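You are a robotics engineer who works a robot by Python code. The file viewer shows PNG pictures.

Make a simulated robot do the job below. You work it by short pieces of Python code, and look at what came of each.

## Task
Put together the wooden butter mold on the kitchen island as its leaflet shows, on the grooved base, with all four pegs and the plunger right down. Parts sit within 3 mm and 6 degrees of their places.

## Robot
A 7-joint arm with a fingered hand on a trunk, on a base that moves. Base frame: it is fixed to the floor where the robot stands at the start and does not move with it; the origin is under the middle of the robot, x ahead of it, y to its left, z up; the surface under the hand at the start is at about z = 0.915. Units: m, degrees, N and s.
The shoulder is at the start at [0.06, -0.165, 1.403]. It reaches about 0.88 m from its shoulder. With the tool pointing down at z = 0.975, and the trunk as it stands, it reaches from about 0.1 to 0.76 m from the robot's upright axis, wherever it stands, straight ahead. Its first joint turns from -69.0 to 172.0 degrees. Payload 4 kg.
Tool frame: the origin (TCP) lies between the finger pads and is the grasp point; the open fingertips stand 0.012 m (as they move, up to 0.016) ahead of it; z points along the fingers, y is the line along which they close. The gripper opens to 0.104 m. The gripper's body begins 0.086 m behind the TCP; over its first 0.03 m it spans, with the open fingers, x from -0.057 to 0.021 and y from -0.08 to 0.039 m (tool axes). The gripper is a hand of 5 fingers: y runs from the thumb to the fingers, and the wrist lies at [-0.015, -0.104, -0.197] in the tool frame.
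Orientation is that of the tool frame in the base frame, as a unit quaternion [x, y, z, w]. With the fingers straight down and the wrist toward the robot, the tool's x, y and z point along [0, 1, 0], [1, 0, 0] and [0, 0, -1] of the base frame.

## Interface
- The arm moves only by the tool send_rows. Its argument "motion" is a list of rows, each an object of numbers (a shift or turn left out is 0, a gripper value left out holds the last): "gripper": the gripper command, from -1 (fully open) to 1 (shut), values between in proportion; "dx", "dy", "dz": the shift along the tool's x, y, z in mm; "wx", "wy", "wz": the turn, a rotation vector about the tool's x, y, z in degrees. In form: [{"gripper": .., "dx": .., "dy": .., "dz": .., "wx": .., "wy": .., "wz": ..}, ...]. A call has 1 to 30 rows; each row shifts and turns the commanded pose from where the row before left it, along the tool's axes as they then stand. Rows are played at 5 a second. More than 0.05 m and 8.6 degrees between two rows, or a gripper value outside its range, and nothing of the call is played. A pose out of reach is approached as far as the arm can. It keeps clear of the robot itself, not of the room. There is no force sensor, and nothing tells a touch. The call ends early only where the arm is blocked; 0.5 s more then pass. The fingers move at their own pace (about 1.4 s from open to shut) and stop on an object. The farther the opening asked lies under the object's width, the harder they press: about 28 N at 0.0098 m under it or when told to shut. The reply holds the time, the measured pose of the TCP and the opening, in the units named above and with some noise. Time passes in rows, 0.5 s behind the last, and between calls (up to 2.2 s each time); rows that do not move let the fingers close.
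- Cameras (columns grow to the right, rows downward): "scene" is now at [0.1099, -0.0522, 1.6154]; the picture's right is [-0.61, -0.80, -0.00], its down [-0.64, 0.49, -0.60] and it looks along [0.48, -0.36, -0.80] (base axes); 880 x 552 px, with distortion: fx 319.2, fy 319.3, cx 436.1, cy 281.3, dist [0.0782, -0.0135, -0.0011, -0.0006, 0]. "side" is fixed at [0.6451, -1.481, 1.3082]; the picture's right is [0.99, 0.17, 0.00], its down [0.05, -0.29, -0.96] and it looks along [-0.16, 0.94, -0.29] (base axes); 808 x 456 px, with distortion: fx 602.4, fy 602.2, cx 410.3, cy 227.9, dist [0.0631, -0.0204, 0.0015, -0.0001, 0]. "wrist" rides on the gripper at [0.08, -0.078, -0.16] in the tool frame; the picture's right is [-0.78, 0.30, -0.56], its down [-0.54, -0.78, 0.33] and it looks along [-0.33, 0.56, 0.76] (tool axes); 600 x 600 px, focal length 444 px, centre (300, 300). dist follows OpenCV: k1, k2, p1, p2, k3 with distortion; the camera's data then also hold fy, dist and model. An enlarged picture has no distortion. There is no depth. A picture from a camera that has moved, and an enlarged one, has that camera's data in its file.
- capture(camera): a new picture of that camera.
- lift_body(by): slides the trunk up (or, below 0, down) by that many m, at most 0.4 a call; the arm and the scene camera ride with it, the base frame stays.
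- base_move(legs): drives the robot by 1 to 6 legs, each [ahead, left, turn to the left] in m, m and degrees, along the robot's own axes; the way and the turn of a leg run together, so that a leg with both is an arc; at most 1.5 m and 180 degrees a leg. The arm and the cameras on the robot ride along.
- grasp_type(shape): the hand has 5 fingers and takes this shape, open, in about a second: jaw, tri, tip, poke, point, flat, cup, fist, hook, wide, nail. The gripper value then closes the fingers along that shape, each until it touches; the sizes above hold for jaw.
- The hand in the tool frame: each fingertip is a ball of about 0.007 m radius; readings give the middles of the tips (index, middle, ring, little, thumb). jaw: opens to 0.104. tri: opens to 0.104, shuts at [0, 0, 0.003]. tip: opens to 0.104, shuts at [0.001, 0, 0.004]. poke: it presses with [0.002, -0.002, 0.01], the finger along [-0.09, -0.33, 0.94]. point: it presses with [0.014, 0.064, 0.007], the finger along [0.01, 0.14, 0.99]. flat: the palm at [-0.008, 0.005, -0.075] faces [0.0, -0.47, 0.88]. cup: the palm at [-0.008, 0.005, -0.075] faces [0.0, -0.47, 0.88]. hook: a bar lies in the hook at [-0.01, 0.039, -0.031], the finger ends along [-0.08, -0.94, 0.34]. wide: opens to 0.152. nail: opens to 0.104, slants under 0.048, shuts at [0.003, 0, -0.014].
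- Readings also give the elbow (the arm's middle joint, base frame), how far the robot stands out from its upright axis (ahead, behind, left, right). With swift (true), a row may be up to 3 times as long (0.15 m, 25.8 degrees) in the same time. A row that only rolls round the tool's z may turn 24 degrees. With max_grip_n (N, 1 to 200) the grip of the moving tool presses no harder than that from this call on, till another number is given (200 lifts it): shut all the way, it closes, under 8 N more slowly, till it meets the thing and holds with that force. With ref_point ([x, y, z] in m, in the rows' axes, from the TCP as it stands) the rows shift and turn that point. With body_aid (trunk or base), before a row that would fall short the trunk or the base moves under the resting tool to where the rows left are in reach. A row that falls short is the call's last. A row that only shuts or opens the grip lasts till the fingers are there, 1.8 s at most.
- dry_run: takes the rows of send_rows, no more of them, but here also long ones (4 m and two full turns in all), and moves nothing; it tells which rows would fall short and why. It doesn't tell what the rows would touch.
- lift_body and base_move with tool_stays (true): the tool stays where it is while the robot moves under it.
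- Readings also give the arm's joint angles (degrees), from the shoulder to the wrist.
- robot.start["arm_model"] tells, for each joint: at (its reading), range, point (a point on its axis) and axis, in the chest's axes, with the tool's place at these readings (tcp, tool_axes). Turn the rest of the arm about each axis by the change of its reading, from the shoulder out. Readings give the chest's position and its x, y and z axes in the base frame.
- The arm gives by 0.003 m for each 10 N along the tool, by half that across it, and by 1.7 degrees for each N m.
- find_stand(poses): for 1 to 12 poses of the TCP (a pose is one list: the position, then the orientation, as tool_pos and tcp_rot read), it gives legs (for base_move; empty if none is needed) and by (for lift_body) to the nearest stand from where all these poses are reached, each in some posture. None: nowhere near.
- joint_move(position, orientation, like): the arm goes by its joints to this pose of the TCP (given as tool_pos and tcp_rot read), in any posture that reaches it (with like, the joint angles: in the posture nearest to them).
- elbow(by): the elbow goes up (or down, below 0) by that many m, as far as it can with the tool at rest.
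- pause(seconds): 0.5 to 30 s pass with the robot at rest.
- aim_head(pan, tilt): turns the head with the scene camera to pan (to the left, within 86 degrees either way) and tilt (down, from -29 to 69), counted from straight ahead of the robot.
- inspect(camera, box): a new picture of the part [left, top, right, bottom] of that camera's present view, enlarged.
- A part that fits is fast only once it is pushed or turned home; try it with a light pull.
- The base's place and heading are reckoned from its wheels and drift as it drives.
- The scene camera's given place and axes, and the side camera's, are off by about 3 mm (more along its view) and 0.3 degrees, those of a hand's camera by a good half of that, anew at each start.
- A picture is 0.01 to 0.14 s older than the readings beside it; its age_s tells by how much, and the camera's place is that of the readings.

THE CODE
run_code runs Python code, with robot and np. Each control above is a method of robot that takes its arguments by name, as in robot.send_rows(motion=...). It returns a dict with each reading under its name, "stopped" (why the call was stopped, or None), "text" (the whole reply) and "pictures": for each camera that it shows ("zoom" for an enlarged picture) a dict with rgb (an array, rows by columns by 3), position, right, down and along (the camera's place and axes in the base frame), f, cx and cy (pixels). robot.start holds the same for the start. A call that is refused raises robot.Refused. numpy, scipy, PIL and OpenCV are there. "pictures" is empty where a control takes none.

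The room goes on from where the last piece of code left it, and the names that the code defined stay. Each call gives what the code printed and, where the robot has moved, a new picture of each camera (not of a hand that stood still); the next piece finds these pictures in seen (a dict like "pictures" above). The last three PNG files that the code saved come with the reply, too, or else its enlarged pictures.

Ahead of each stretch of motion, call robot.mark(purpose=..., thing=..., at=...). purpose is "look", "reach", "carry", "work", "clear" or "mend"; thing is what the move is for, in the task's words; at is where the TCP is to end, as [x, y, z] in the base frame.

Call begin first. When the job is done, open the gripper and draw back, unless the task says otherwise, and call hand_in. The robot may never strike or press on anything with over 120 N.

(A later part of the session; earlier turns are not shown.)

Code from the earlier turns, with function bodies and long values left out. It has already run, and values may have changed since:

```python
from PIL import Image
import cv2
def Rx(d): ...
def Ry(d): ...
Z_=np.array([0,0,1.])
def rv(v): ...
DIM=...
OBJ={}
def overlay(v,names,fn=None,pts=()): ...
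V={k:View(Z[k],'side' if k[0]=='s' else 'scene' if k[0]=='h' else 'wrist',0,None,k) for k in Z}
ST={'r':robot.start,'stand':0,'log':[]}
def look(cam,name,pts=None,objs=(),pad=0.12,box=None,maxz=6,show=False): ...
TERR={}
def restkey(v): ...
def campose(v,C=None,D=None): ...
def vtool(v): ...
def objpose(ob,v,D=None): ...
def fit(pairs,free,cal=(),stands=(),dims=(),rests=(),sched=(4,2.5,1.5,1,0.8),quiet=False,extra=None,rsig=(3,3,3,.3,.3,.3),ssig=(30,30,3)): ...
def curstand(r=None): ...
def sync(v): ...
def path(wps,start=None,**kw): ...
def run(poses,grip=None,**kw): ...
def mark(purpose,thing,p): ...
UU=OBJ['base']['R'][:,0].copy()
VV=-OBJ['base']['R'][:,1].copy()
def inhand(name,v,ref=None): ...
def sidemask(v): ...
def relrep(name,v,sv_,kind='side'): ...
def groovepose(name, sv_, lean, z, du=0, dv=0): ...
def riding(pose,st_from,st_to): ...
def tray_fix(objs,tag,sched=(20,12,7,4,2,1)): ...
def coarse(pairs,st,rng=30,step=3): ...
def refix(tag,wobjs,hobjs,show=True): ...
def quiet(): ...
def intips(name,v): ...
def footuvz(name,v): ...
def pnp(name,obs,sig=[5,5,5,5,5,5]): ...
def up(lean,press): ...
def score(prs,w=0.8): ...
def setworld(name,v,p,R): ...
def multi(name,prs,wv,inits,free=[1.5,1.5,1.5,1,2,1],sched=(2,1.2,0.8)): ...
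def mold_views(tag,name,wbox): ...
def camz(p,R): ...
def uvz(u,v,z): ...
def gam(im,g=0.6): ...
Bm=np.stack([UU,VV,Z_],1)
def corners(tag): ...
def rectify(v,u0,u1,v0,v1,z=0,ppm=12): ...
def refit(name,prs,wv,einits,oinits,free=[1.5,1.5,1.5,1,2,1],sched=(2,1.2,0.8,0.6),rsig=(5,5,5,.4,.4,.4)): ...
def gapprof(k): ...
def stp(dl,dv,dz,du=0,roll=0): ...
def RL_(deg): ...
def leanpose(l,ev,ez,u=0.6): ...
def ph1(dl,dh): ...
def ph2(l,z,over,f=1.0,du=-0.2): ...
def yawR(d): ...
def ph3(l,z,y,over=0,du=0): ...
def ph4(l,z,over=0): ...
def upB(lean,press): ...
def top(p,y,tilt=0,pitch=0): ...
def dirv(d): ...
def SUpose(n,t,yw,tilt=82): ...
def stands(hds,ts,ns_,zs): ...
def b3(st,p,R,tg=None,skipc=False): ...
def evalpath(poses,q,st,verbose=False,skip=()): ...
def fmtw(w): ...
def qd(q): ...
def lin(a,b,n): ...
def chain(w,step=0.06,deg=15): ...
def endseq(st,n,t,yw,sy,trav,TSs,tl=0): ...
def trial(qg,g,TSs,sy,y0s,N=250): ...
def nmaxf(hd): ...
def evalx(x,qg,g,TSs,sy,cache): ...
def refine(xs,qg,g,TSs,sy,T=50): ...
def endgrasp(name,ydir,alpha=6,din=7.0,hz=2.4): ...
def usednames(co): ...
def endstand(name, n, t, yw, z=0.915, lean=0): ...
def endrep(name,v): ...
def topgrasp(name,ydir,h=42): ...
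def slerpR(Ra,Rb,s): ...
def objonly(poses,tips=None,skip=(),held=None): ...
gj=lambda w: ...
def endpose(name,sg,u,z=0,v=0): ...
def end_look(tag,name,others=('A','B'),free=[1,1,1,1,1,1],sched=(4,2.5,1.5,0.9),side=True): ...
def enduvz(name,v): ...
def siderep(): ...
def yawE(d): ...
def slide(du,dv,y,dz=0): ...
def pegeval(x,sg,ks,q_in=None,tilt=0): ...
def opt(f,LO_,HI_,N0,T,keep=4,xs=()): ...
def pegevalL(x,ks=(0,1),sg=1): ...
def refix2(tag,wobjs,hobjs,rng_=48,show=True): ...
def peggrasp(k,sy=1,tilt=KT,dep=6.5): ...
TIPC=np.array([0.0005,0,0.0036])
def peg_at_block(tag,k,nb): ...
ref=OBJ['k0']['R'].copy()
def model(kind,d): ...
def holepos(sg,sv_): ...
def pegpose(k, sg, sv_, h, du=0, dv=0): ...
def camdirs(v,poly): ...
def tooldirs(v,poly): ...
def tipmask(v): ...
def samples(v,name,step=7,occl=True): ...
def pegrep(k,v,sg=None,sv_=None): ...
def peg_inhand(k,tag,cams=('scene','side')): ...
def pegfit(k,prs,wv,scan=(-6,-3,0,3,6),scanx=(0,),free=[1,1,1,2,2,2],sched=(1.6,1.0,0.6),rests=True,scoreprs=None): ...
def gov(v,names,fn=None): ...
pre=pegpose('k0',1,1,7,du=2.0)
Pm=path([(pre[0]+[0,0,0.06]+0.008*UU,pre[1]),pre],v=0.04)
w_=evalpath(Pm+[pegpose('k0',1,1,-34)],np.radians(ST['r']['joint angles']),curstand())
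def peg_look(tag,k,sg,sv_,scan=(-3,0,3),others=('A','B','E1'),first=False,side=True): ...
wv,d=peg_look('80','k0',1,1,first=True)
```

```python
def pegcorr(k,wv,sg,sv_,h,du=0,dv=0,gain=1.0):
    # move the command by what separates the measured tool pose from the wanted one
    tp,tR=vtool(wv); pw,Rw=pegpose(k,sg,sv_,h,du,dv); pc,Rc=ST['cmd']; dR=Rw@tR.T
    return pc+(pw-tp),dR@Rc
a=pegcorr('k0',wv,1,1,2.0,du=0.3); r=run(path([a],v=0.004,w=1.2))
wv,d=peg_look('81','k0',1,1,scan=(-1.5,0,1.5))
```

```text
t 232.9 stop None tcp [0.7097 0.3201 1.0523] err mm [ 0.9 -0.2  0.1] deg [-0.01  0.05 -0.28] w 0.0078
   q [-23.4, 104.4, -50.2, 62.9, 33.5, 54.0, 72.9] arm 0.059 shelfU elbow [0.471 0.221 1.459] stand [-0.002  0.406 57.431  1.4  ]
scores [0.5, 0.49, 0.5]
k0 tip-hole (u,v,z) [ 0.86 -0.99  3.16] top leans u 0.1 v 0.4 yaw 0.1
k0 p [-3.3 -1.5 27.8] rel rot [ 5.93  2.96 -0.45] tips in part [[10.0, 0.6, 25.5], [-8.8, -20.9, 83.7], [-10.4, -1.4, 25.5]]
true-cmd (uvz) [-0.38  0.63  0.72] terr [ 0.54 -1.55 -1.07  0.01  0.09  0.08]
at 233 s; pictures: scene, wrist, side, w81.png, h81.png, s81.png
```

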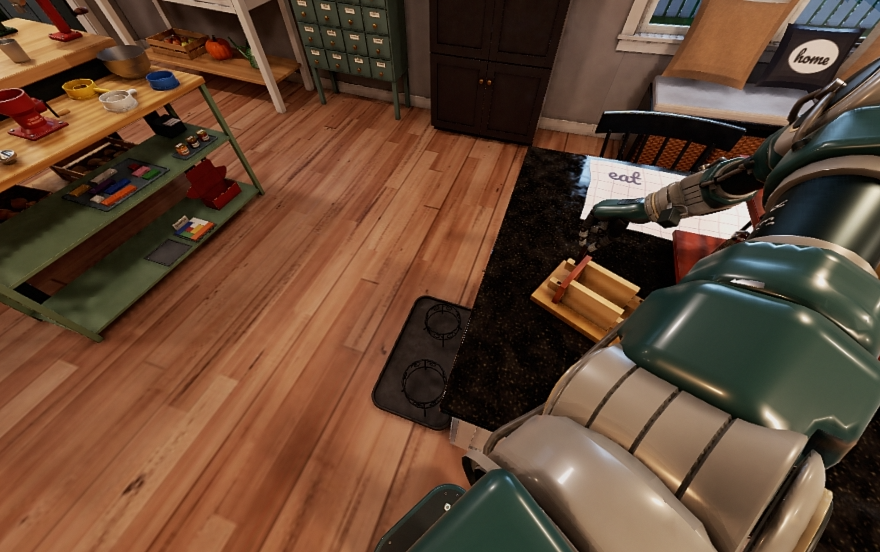

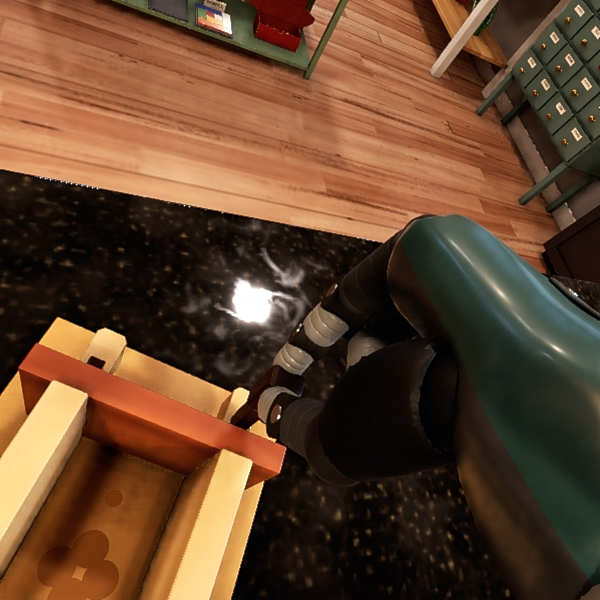

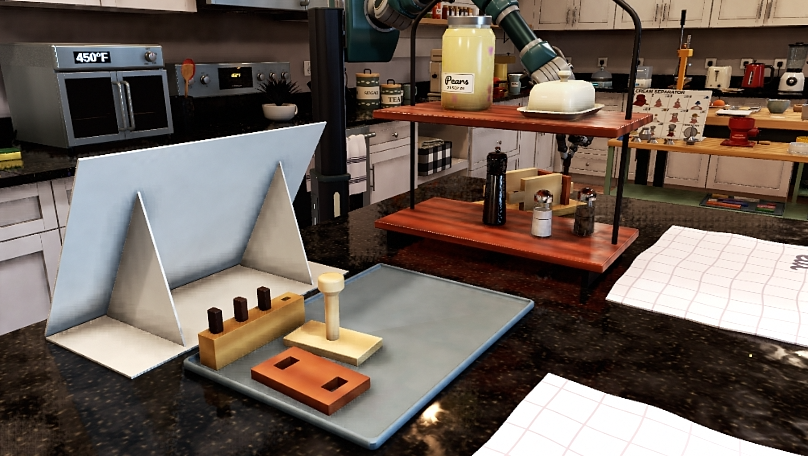

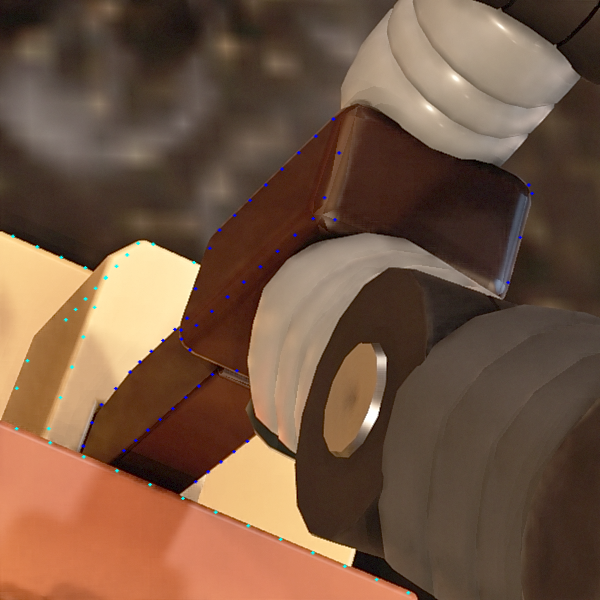

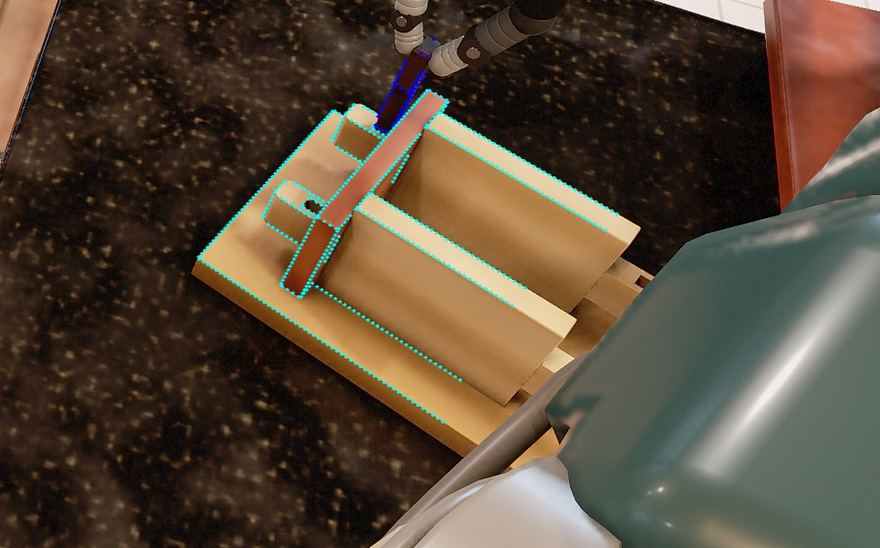

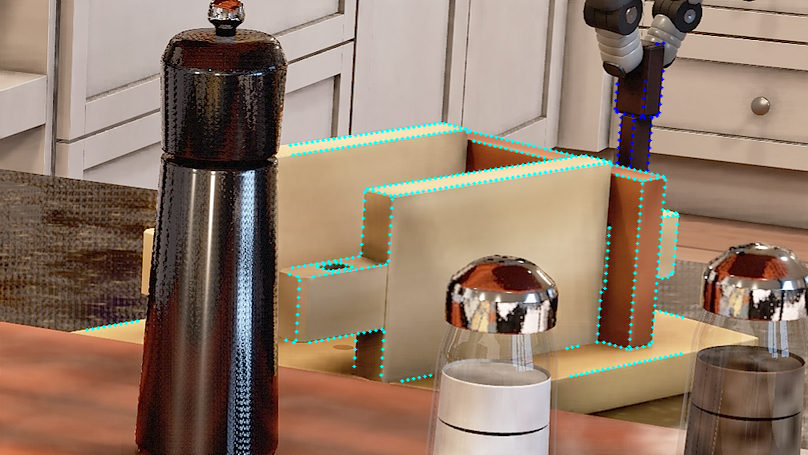

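```python
seq=[pegcorr('k0',wv,1,1,h,du=0.2,dv=-0.15) for h in (2.6,1.3,0.0,-1.5,-3.2)]
mark('work','peg',pegpose('k0',1,1,-39)[0])
r=run(seq)
wv,d=peg_look('82','k0',1,1,scan=(-2,0,2))
```

```text
t 234.4 stop None tcp [0.7104 0.3181 1.0473] err mm [ 1.6 -1.3  1.5] deg [ 0.26 -0.01 -0.35] w 0.0078
   q [-23.6, 103.2, -49.2, 62.0, 32.9, 53.8, 72.7] arm 0.056 shelfU elbow [0.471 0.218 1.453] stand [-0.002  0.406 57.42   1.401]
scores [0.29, 0.31, 0.47]
k0 tip-hole (u,v,z) [ 4.78 -1.83 -1.38] top leans u -4.3 v 2.7 yaw -0.2
k0 p [-3.  -0.3 28.2] rel rot [ 2.28  5.59 -1.14] tips in part [[9.5, -0.2, 24.6], [-4.4, -17.5, 85.3], [-10.0, 0.2, 25.7]]
true-cmd (uvz) [-0.17  1.23  2.62] terr [ 0.62 -0.47 -0.59  0.25  0.04  0.08]
at 234 s; pictures: scene, wrist, side, w82.png, h82.png, s82.png
```

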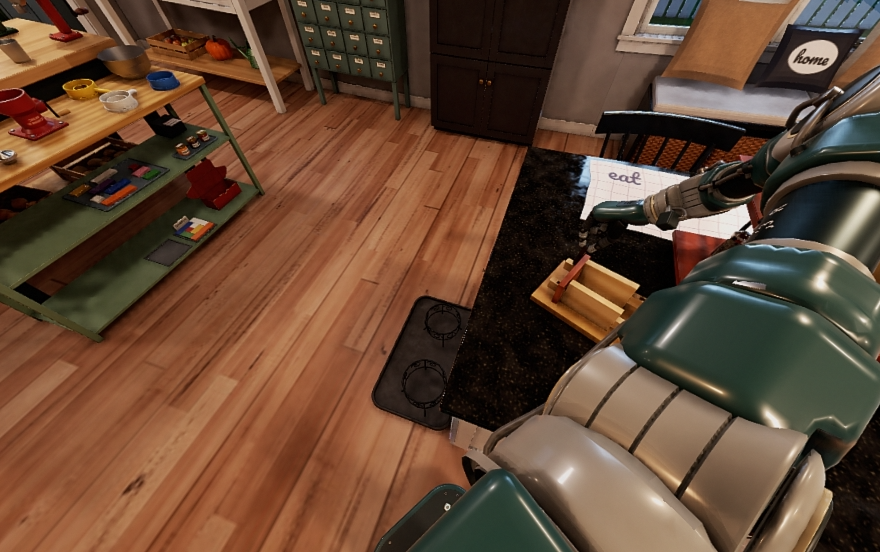

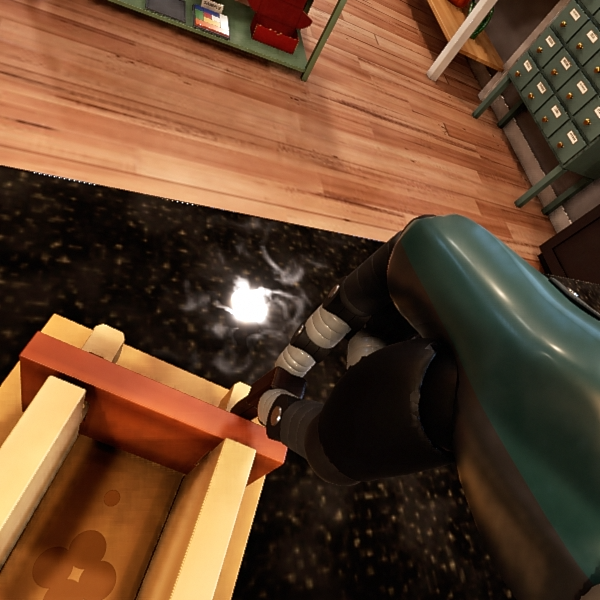

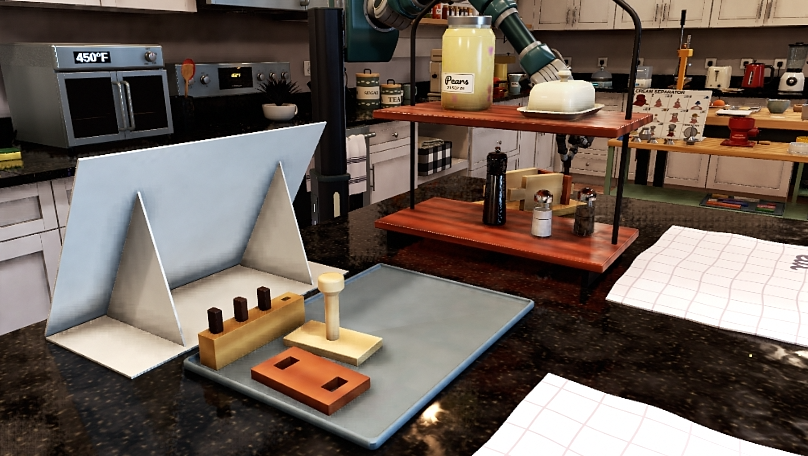

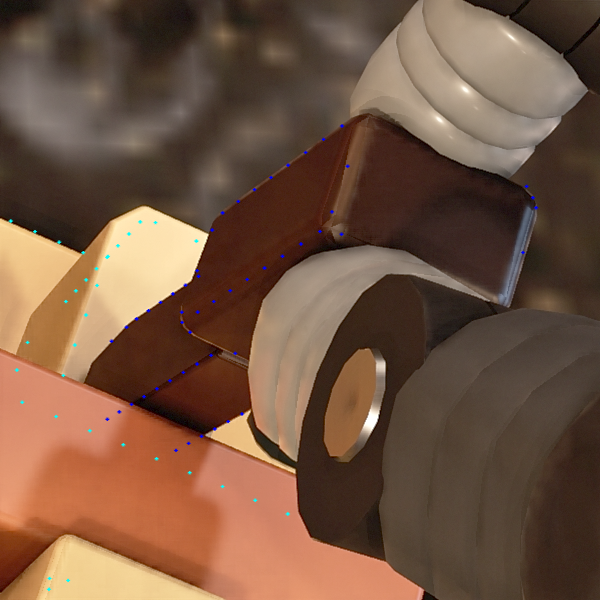

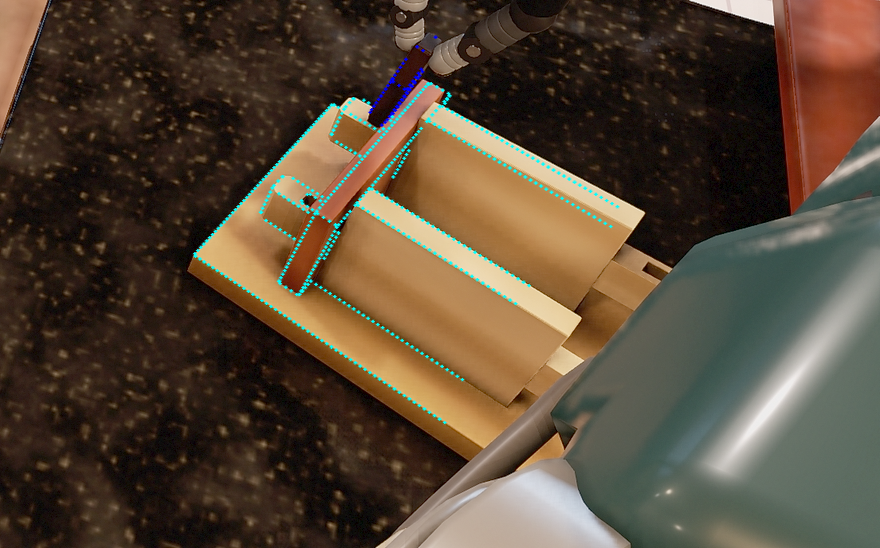

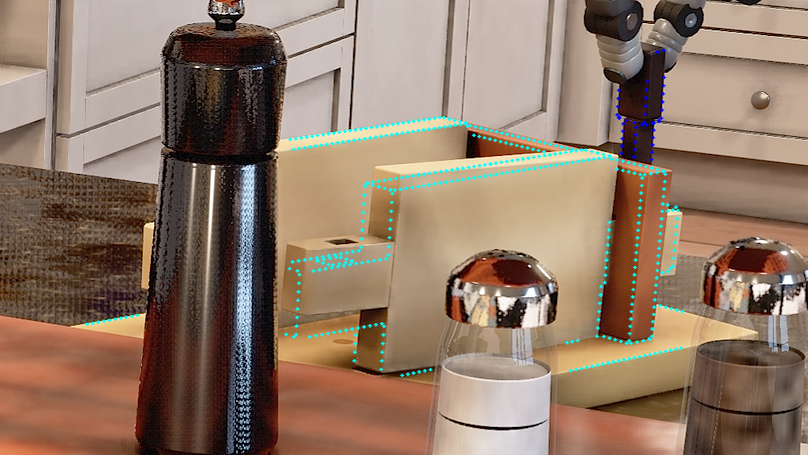

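```python
SAVE={k:(OBJ[k]['p'].copy(),OBJ[k]['R'].copy()) for k in ('A','B','E1')}
def rotabout(k,piv,Rr,d=np.zeros(3)): o=OBJ[k]; o['p']=piv+Rr@(o['p']-piv)+d; o['R']=Rr@o['R']
Rr=rv(np.radians(2.5)*VV); Rr=Rr if (Rr@(-UU))[2]>0 else Rr.T
rotabout('A',uvz(59.5,40,-5),Rr); rotabout('E1',uvz(73.5,0,0),Rr)
s2=sidemask(look('side','s83',pts=[uvz(-104,40,0),uvz(-40,40,80),uvz(-60,60,-10)],pad=0.1))
vs=[V['wb82'],V['h82'],V['s82'],s2]
fit([(v,o) for v in vs for o in ('base','A','B','E1')],{'A':[3,3,3,2,2,2],'E1':[3,3,3,3,3,3],'B':[1,1,1,1,1,1]},rests=[wv],stands=[ST['stand']],sched=(3,2,1.3,0.8),ssig=(1,1,0.1),rsig=(4,4,4,.4,.4,.4))
relrep('A',wv,1); relrep('B',wv,1); enduvz('E1',wv); pegrep('k0',wv,1,1)
gov(s2,['A','base']); gov(V['h82'],['A','B','E1','base','k0']); gov(V['wb82'],['A','B','E1','base'])
```

```text
wb82/base:104,0.04 wb82/A:57,0.36 wb82/B:53,0.10 wb82/E1:128,0.12 h82/base:101,0.04 h82/A:86,0.19 h82/B:90,0.18 h82/E1:90,0.19 s82/base:46,0.28 s82/A:180,0.20 s82/B:55,0.15 s82/E1:103,0.17 s83/base:46,0.24 s83/A:179,0.20 s83/B:59,0.18 s83/E1:103,0.16
A foot corners (u,v,z): [[-60.4, 48.0, 1.5], [-60.3, 32.0, 1.5], [59.5, 48.7, -5.0], [59.6, 32.7, -4.9]] lean 0.1
B foot corners (u,v,z): [[-60.4, -32.8, -5.4], [-60.2, -48.8, -5.2], [59.6, -32.0, -5.1], [59.8, -48.0, -4.9]] lean 0.6
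E1 centre [68.7  0.9 35.5] near mortise [ 68.6 -39.1  35.6] far mortise [68.7 40.9 35.5] lean to +u 2.8
k0 tip-hole (u,v,z) [ 2.43 -1.82 -0.49] top leans u -4.0 v 2.7 yaw -0.1
at 234 s; pictures: s83.png, h82.png, wb82.png
```

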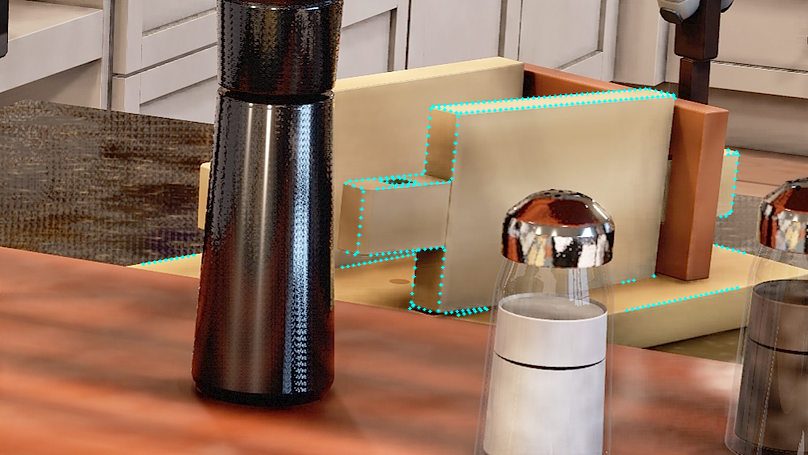

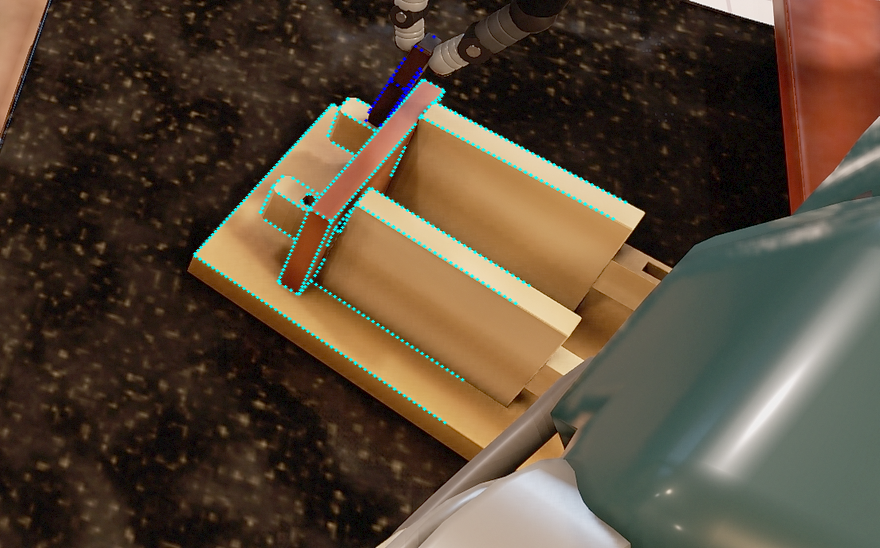

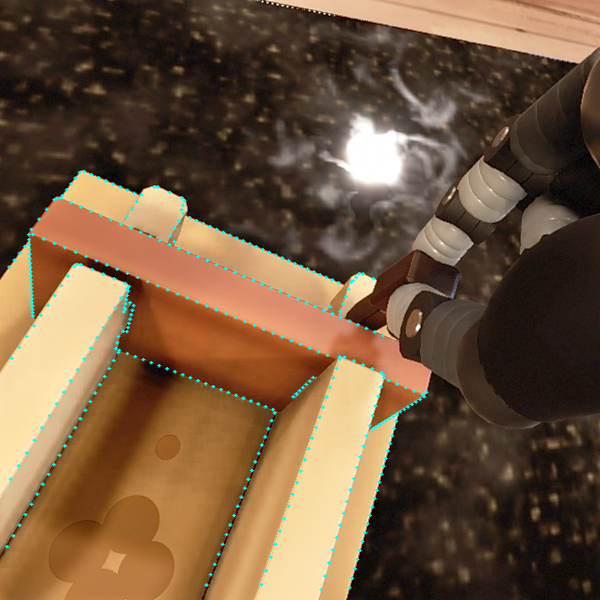

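```python
p,R=ST['cmd']
mark('mend','peg',p+[0,0,0.0055])
r=run([(p+[0,0,z/1e3],R) for z in (0.8,1.8,2.8,3.8,4.8,5.6)])
for k in SAVE: OBJ[k]['p'],OBJ[k]['R']=SAVE[k][0].copy(),SAVE[k][1].copy()
def peg_look(tag,k,sg,sv_,scan=(-3,0,3),scanx=(0,),others=('A','B','E1'),first=False,side=True,free={}):
    H,_=holepos(sg,sv_)
    wv=tipmask(look('wrist','w'+tag,objs=[k],pts=[H+sg*0.02*UU],pad=0.2)); wb=look('wrist','wb'+tag,box=[0,200,400,600]); hv=look('scene','h'+tag,objs=['base',k]); vs=[wb,hv]
    if side: vs.append(sidemask(look('side','s'+tag,objs=[k,'base'])))
    prs=[(v,o) for v in vs+[wv] for o in ('base',*others)]
    fit(prs,free,rests=[wv],stands=[ST['stand']],sched=(4,2.5,1.5,0.9) if first else (2,1.3,0.8),ssig=(1,1,0.1),rsig=(4,4,4,.4,.4,.4),quiet=True)
    pegfit(k,[(v,k) for v in [wv]+vs[1:]],wv,scan=scan,scanx=scanx,rests=False)
    d=pegrep(k,wv,sg,sv_); inhand(k,wv,ref); print('true-cmd (uvz)',((vtool(wv)[0]-ST['cmd'][0])@Bm*1e3).round(2),'terr',TERR[restkey(wv)].round(2))
    for v in [wv]+vs[1:]: gov(v,[k,'base',*others])
    return wv,d
wv,d=peg_look('84','k0',1,1,scan=(-3,-1,1),scanx=(0,3),first=True,free={'A':[1,1,1,1,1,1],'E1':[2,2,1,2,2,2],'B':[.5]*6})
relrep('A',wv,1); relrep('B',wv,1); enduvz('E1',wv)
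```

```text
t 235.6 stop None tcp [0.7091 0.3179 1.0501] err mm [ 0.3 -1.5 -1.3] deg [ 0.04  0.1  -0.21] w 0.0075
   q [-23.1, 104.0, -50.4, 62.8, 33.7, 53.8, 72.3] arm 0.058 shelfU elbow [0.47  0.22  1.458] stand [-0.002  0.407 57.392  1.401]
scores [0.52, 0.51, 0.52, 0.51, 0.38, 0.4]
k0 tip-hole (u,v,z) [3.27 0.67 0.8 ] top leans u -3.5 v -0.1 yaw -0.4
k0 p [-3.9 -1.  27.7] rel rot [ 2.48  2.71 -0.8 ] tips in part [[10.1, -0.5, 24.3], [-4.1, -20.8, 83.9], [-10.3, -0.2, 25.7]]
true-cmd (uvz) [-0.06  0.75 -1.04] terr [ 1.36  0.06 -1.45  0.12  0.14  0.1 ]
A foot corners (u,v,z): [[-60.5, 48.0, -4.8], [-60.4, 32.0, -4.8], [59.5, 48.8, -4.9], [59.6, 32.8, -4.9]] lean -0.1
B foot corners (u,v,z): [[-60.4, -32.4, -5.4], [-60.3, -48.4, -5.3], [59.6, -31.6, -5.1], [59.7, -47.6, -5.1]] lean 0.3
E1 centre [66.8  0.9 35.3] near mortise [ 66.8 -39.1  35.2] far mortise [66.9 40.9 35.3] lean to +u -0.1
at 236 s; pictures: scene, wrist, side, w84.png, h84.png, s84.png
```

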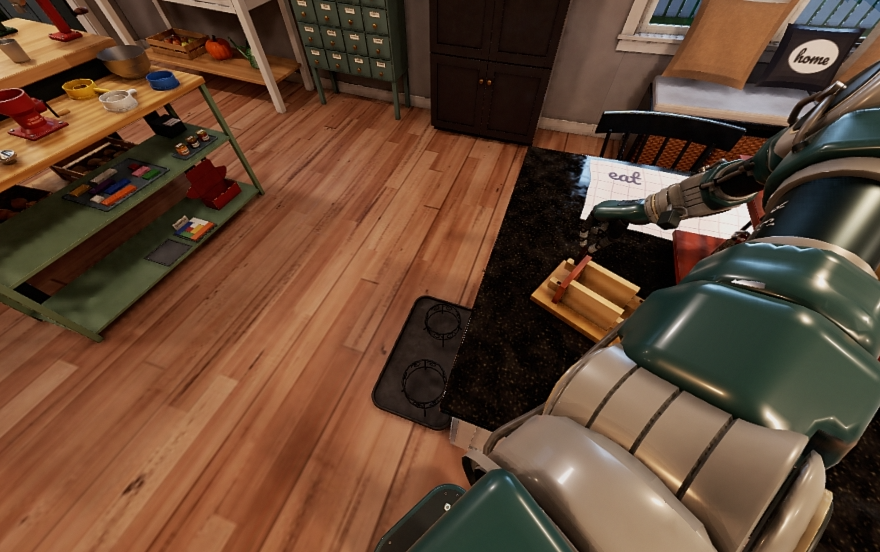

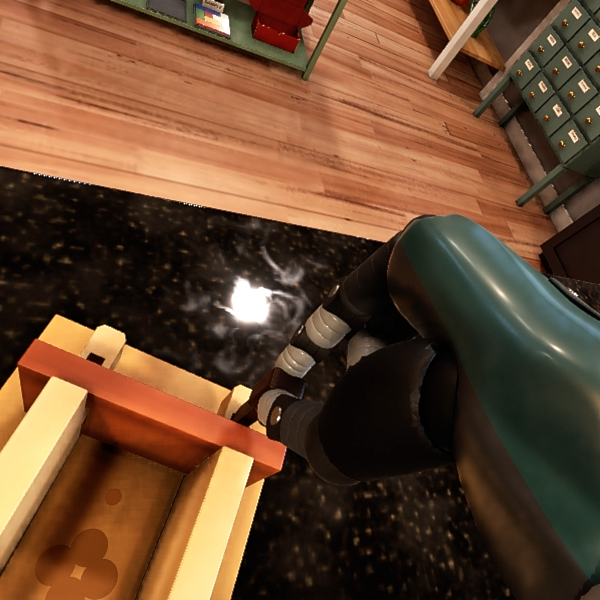

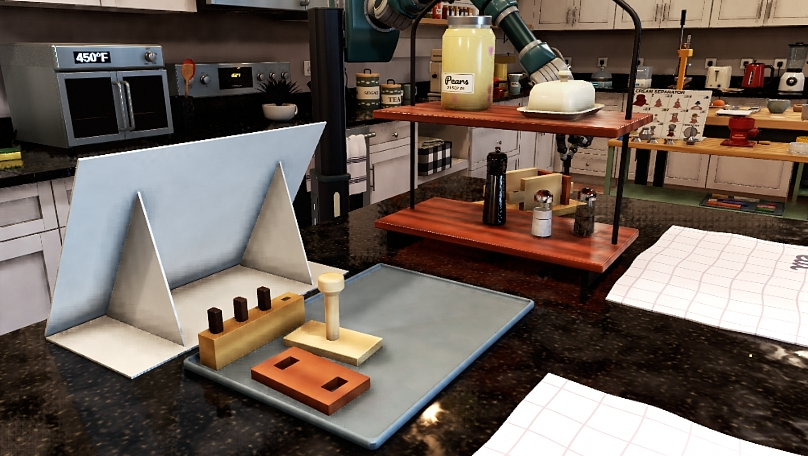

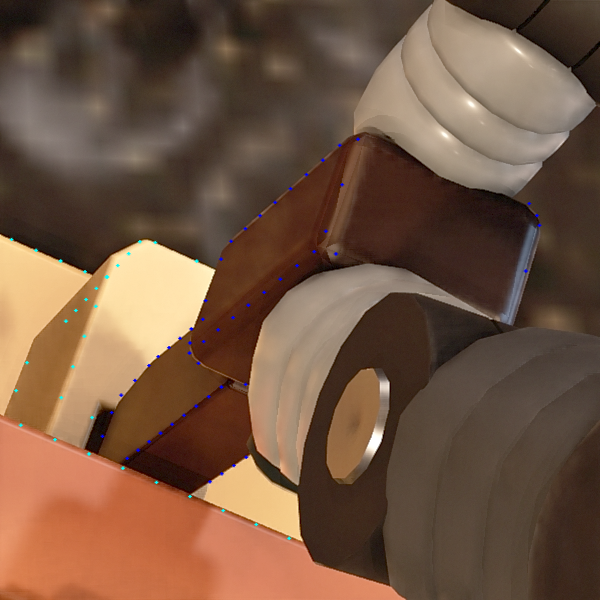

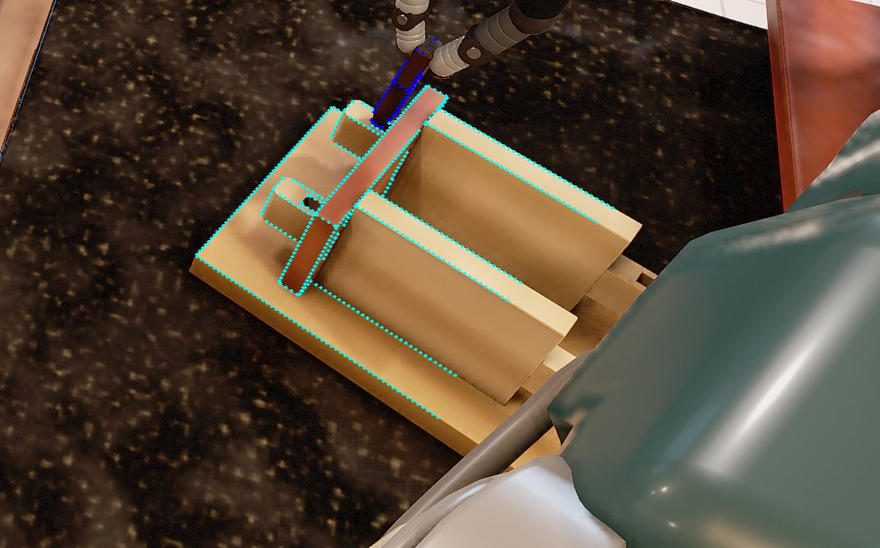

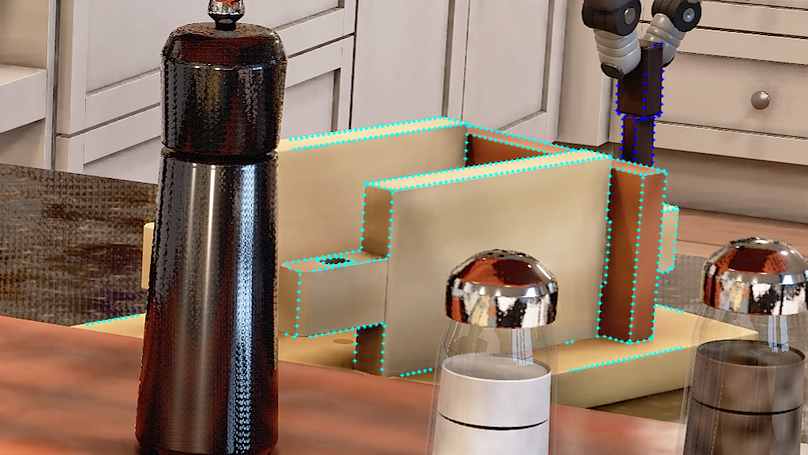

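```python
a=pegcorr('k0',wv,1,1,1.6,du=0.0,dv=0.1); p,R=ST['cmd']
r=run([(p+(a[0]-p)*0.5+[0,0,0.0004],slerpR(R,a[1],0.5)),a])
wv,d=peg_look('85','k0',1,1,scan=(-1,0,1),scanx=(-1,1))
wz=look('wrist','wz85',pts=[holepos(1,1)[0]]); Image.fromarray(gam(wz.rgb[150:450,150:450],0.5)).resize((750,750),Image.BICUBIC).save('wz.png')
```

```text
t 236.5 stop None tcp [0.7101 0.3195 1.051 ] err mm [ 1.3 -0.9 -1.3] deg [-0.07 -0.07 -0.18] w 0.0075
   q [-25.7, 105.5, -47.4, 63.3, 29.8, 52.2, 76.3] arm 0.073 shelfU elbow [0.473 0.227 1.465] stand [-0.002  0.407 57.385  1.402]
scores [0.48, 0.47, 0.47, 0.47, 0.48, 0.48]
k0 tip-hole (u,v,z) [0.63 0.41 2.52] top leans u 0.2 v -0.3 yaw 0.2
k0 p [-3.9 -0.7 27.3] rel rot [ 2.56  2.54 -0.97] tips in part [[9.8, -0.5, 23.9], [-4.5, -21.0, 83.4], [-10.7, -0.1, 25.3]]
true-cmd (uvz) [ 0.43  0.65 -0.55] terr [ 0.46 -0.13 -0.96  0.06  0.19  0.08]
at 236 s; pictures: scene, wrist, side, h85.png, s85.png, wz.png
```

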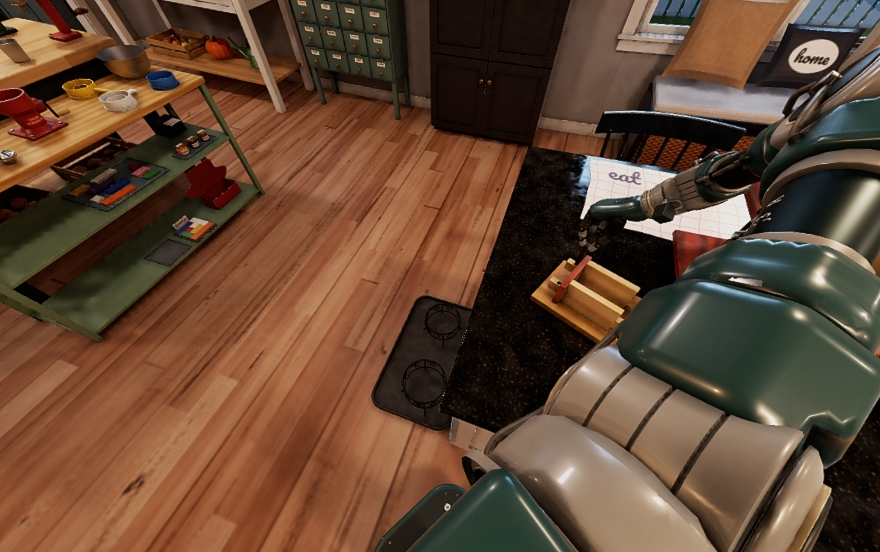

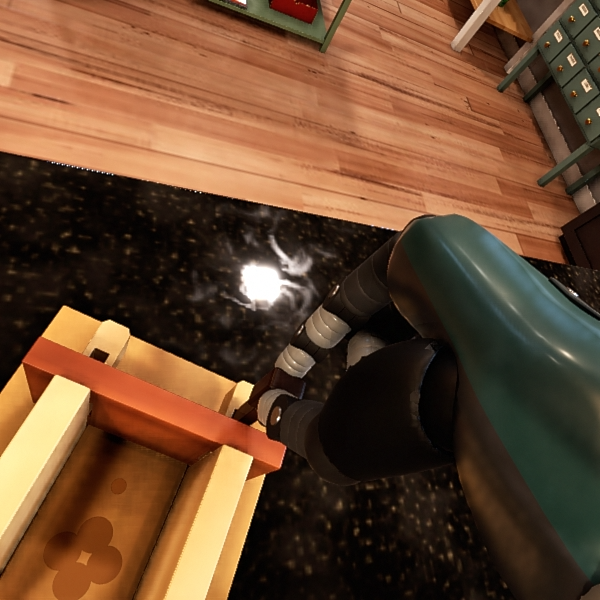

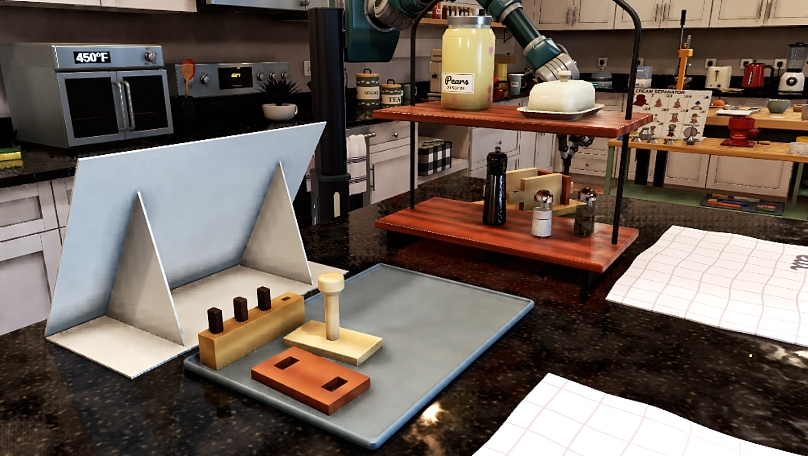

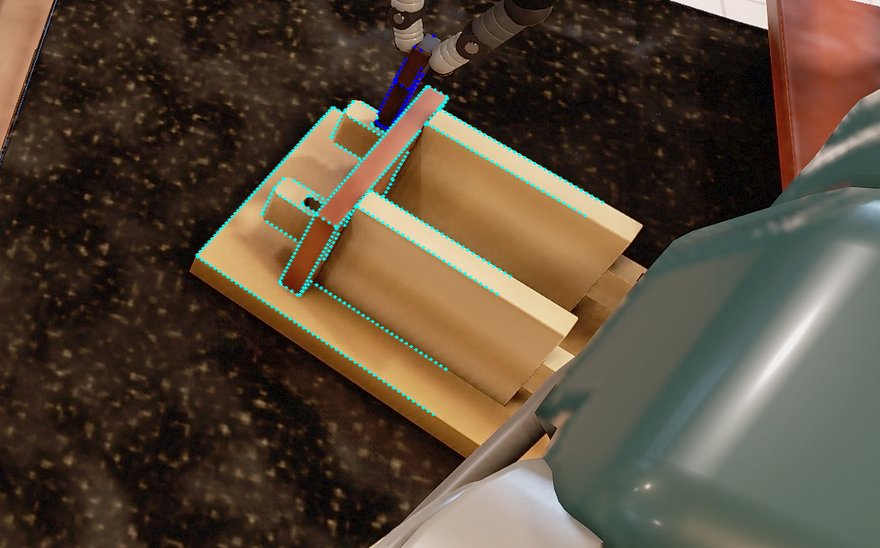

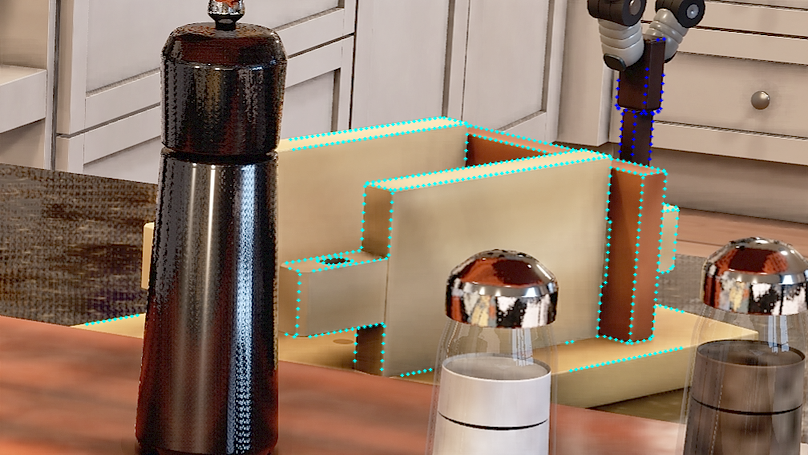

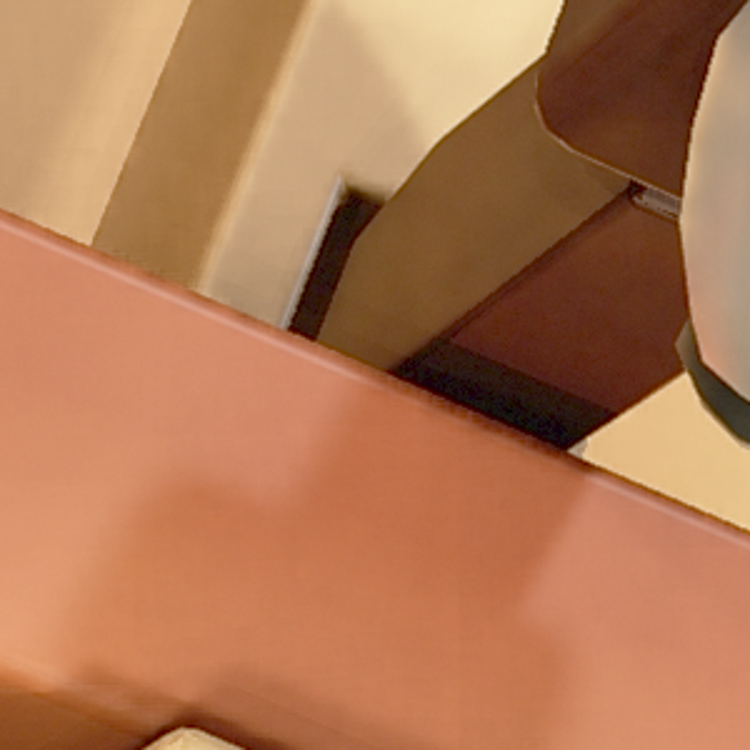

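```python
def drawlines(v,names,c,half=100,scale=4,fn='wz.png',g=0.5):
    x0,y0=int(c[0])-half,int(c[1])-half; x0=max(0,min(x0,v.rgb.shape[1]-2*half)); y0=max(0,min(y0,v.rgb.shape[0]-2*half))
    im=np.array(Image.fromarray(gam(v.rgb[y0:y0+2*half,x0:x0+2*half],g)).resize((2*half*scale,)*2,Image.BICUBIC))
    for n,col in names:
        E,_=model(OBJ[n]['kind'],DIM);p,R=objpose(OBJ[n],v)
        for a,b in E:
            for s in np.linspace(0,1,int(np.linalg.norm(b-a)/0.0007)+2):
                X=p+R@(a+(b-a)*s)
                if OBJ[n]['kind']=='side' and abs((R.T@(X-p))[2]*np.sign(R[2,2])-0.013)>1e-4: continue
                u=(v.pr(X,*campose(v))-[x0,y0]+0.5)*scale-0.5
                if abs(u).max()<3000: cv2.circle(im,(int(u[0]*16),int(u[1]*16)),20,col,-1,cv2.LINE_AA,4)
    Image.fromarray(im).save(fn)
drawlines(wz,[('A',(0,255,255)),('k0',(0,255,0))],wz.pr(holepos(1,1)[0],*campose(wz))+[15,-10])
print(((campose(wz)[0]-holepos(1,1)[0])@Bm*1e3).round(1))
```

```text
[-76.7 -49.2 238.1]
at 236 s; pictures: wz.png
```

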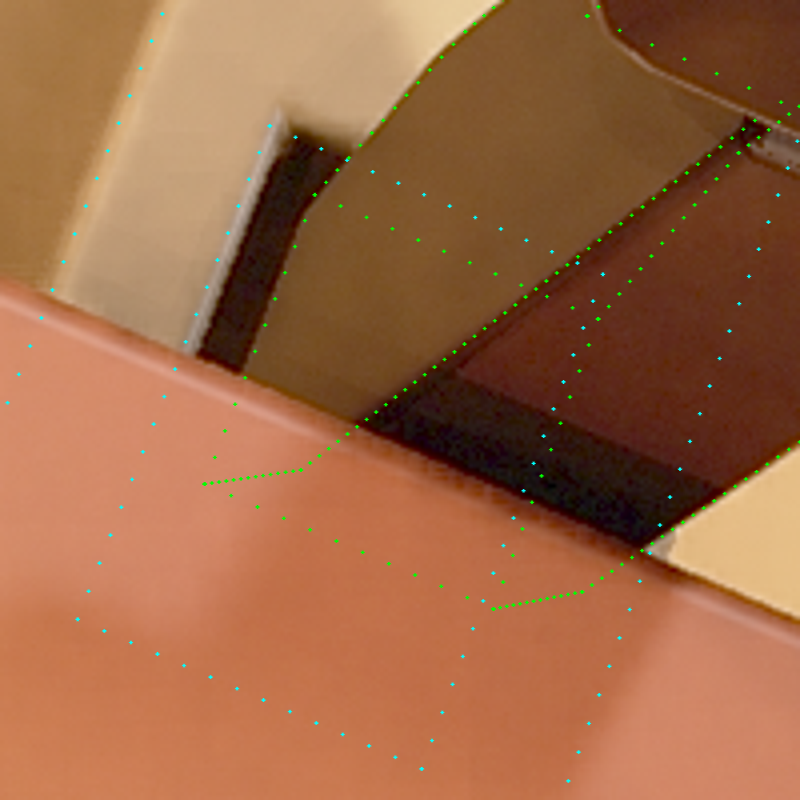

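```python
p,R=ST['cmd']
mark('work','peg',pegpose('k0',1,1,-39)[0])
r=run([(p-0.00015*VV-0.0004*UU-[0,0,z/1e3],R) for z in (1.2,2.6,4.0,5.2)])
wv,d=peg_look('86','k0',1,1,scan=(-1.5,0,1.5),scanx=(0,-2),free={'A':[1,1,1,1,1,1],'E1':[1]*6})
relrep('A',wv,1)
wz=look('wrist','wz86',pts=[holepos(1,1)[0]]); drawlines(wz,[('A',(0,255,255)),('k0',(0,255,0))],wz.pr(holepos(1,1)[0],*campose(wz))+[15,-10])
```

```text
t 237.6 stop None tcp [0.7096 0.3196 1.0456] err mm [ 1.1 -0.5 -1.6] deg [-0.1  -0.06 -0.18] w 0.0075
   q [-26.2, 104.6, -46.4, 62.7, 28.9, 51.9, 76.4] arm 0.070 shelfU elbow [0.473 0.225 1.46 ] stand [-0.002  0.407 57.389  1.402]
scores [0.52, 0.52, 0.52, 0.52, 0.52, 0.52]
k0 tip-hole (u,v,z) [ 0.26  0.62 -2.41] top leans u -0.2 v -0.5 yaw 0.3
k0 p [-3.7 -0.9 27.1] rel rot [ 2.19  2.47 -1.01] tips in part [[10.1, -0.6, 23.6], [-3.7, -21.2, 83.2], [-10.3, -0.2, 25.1]]
true-cmd (uvz) [ 0.43  0.96 -0.45] terr [ 1.05 -0.55 -0.63  0.02  0.11  0.13]
A foot corners (u,v,z): [[-60.5, 48.0, -4.8], [-60.4, 32.0, -4.8], [59.5, 48.8, -4.9], [59.6, 32.8, -4.9]] lean -0.1
at 238 s; pictures: scene, wrist, side, h86.png, s86.png, wz.png
```

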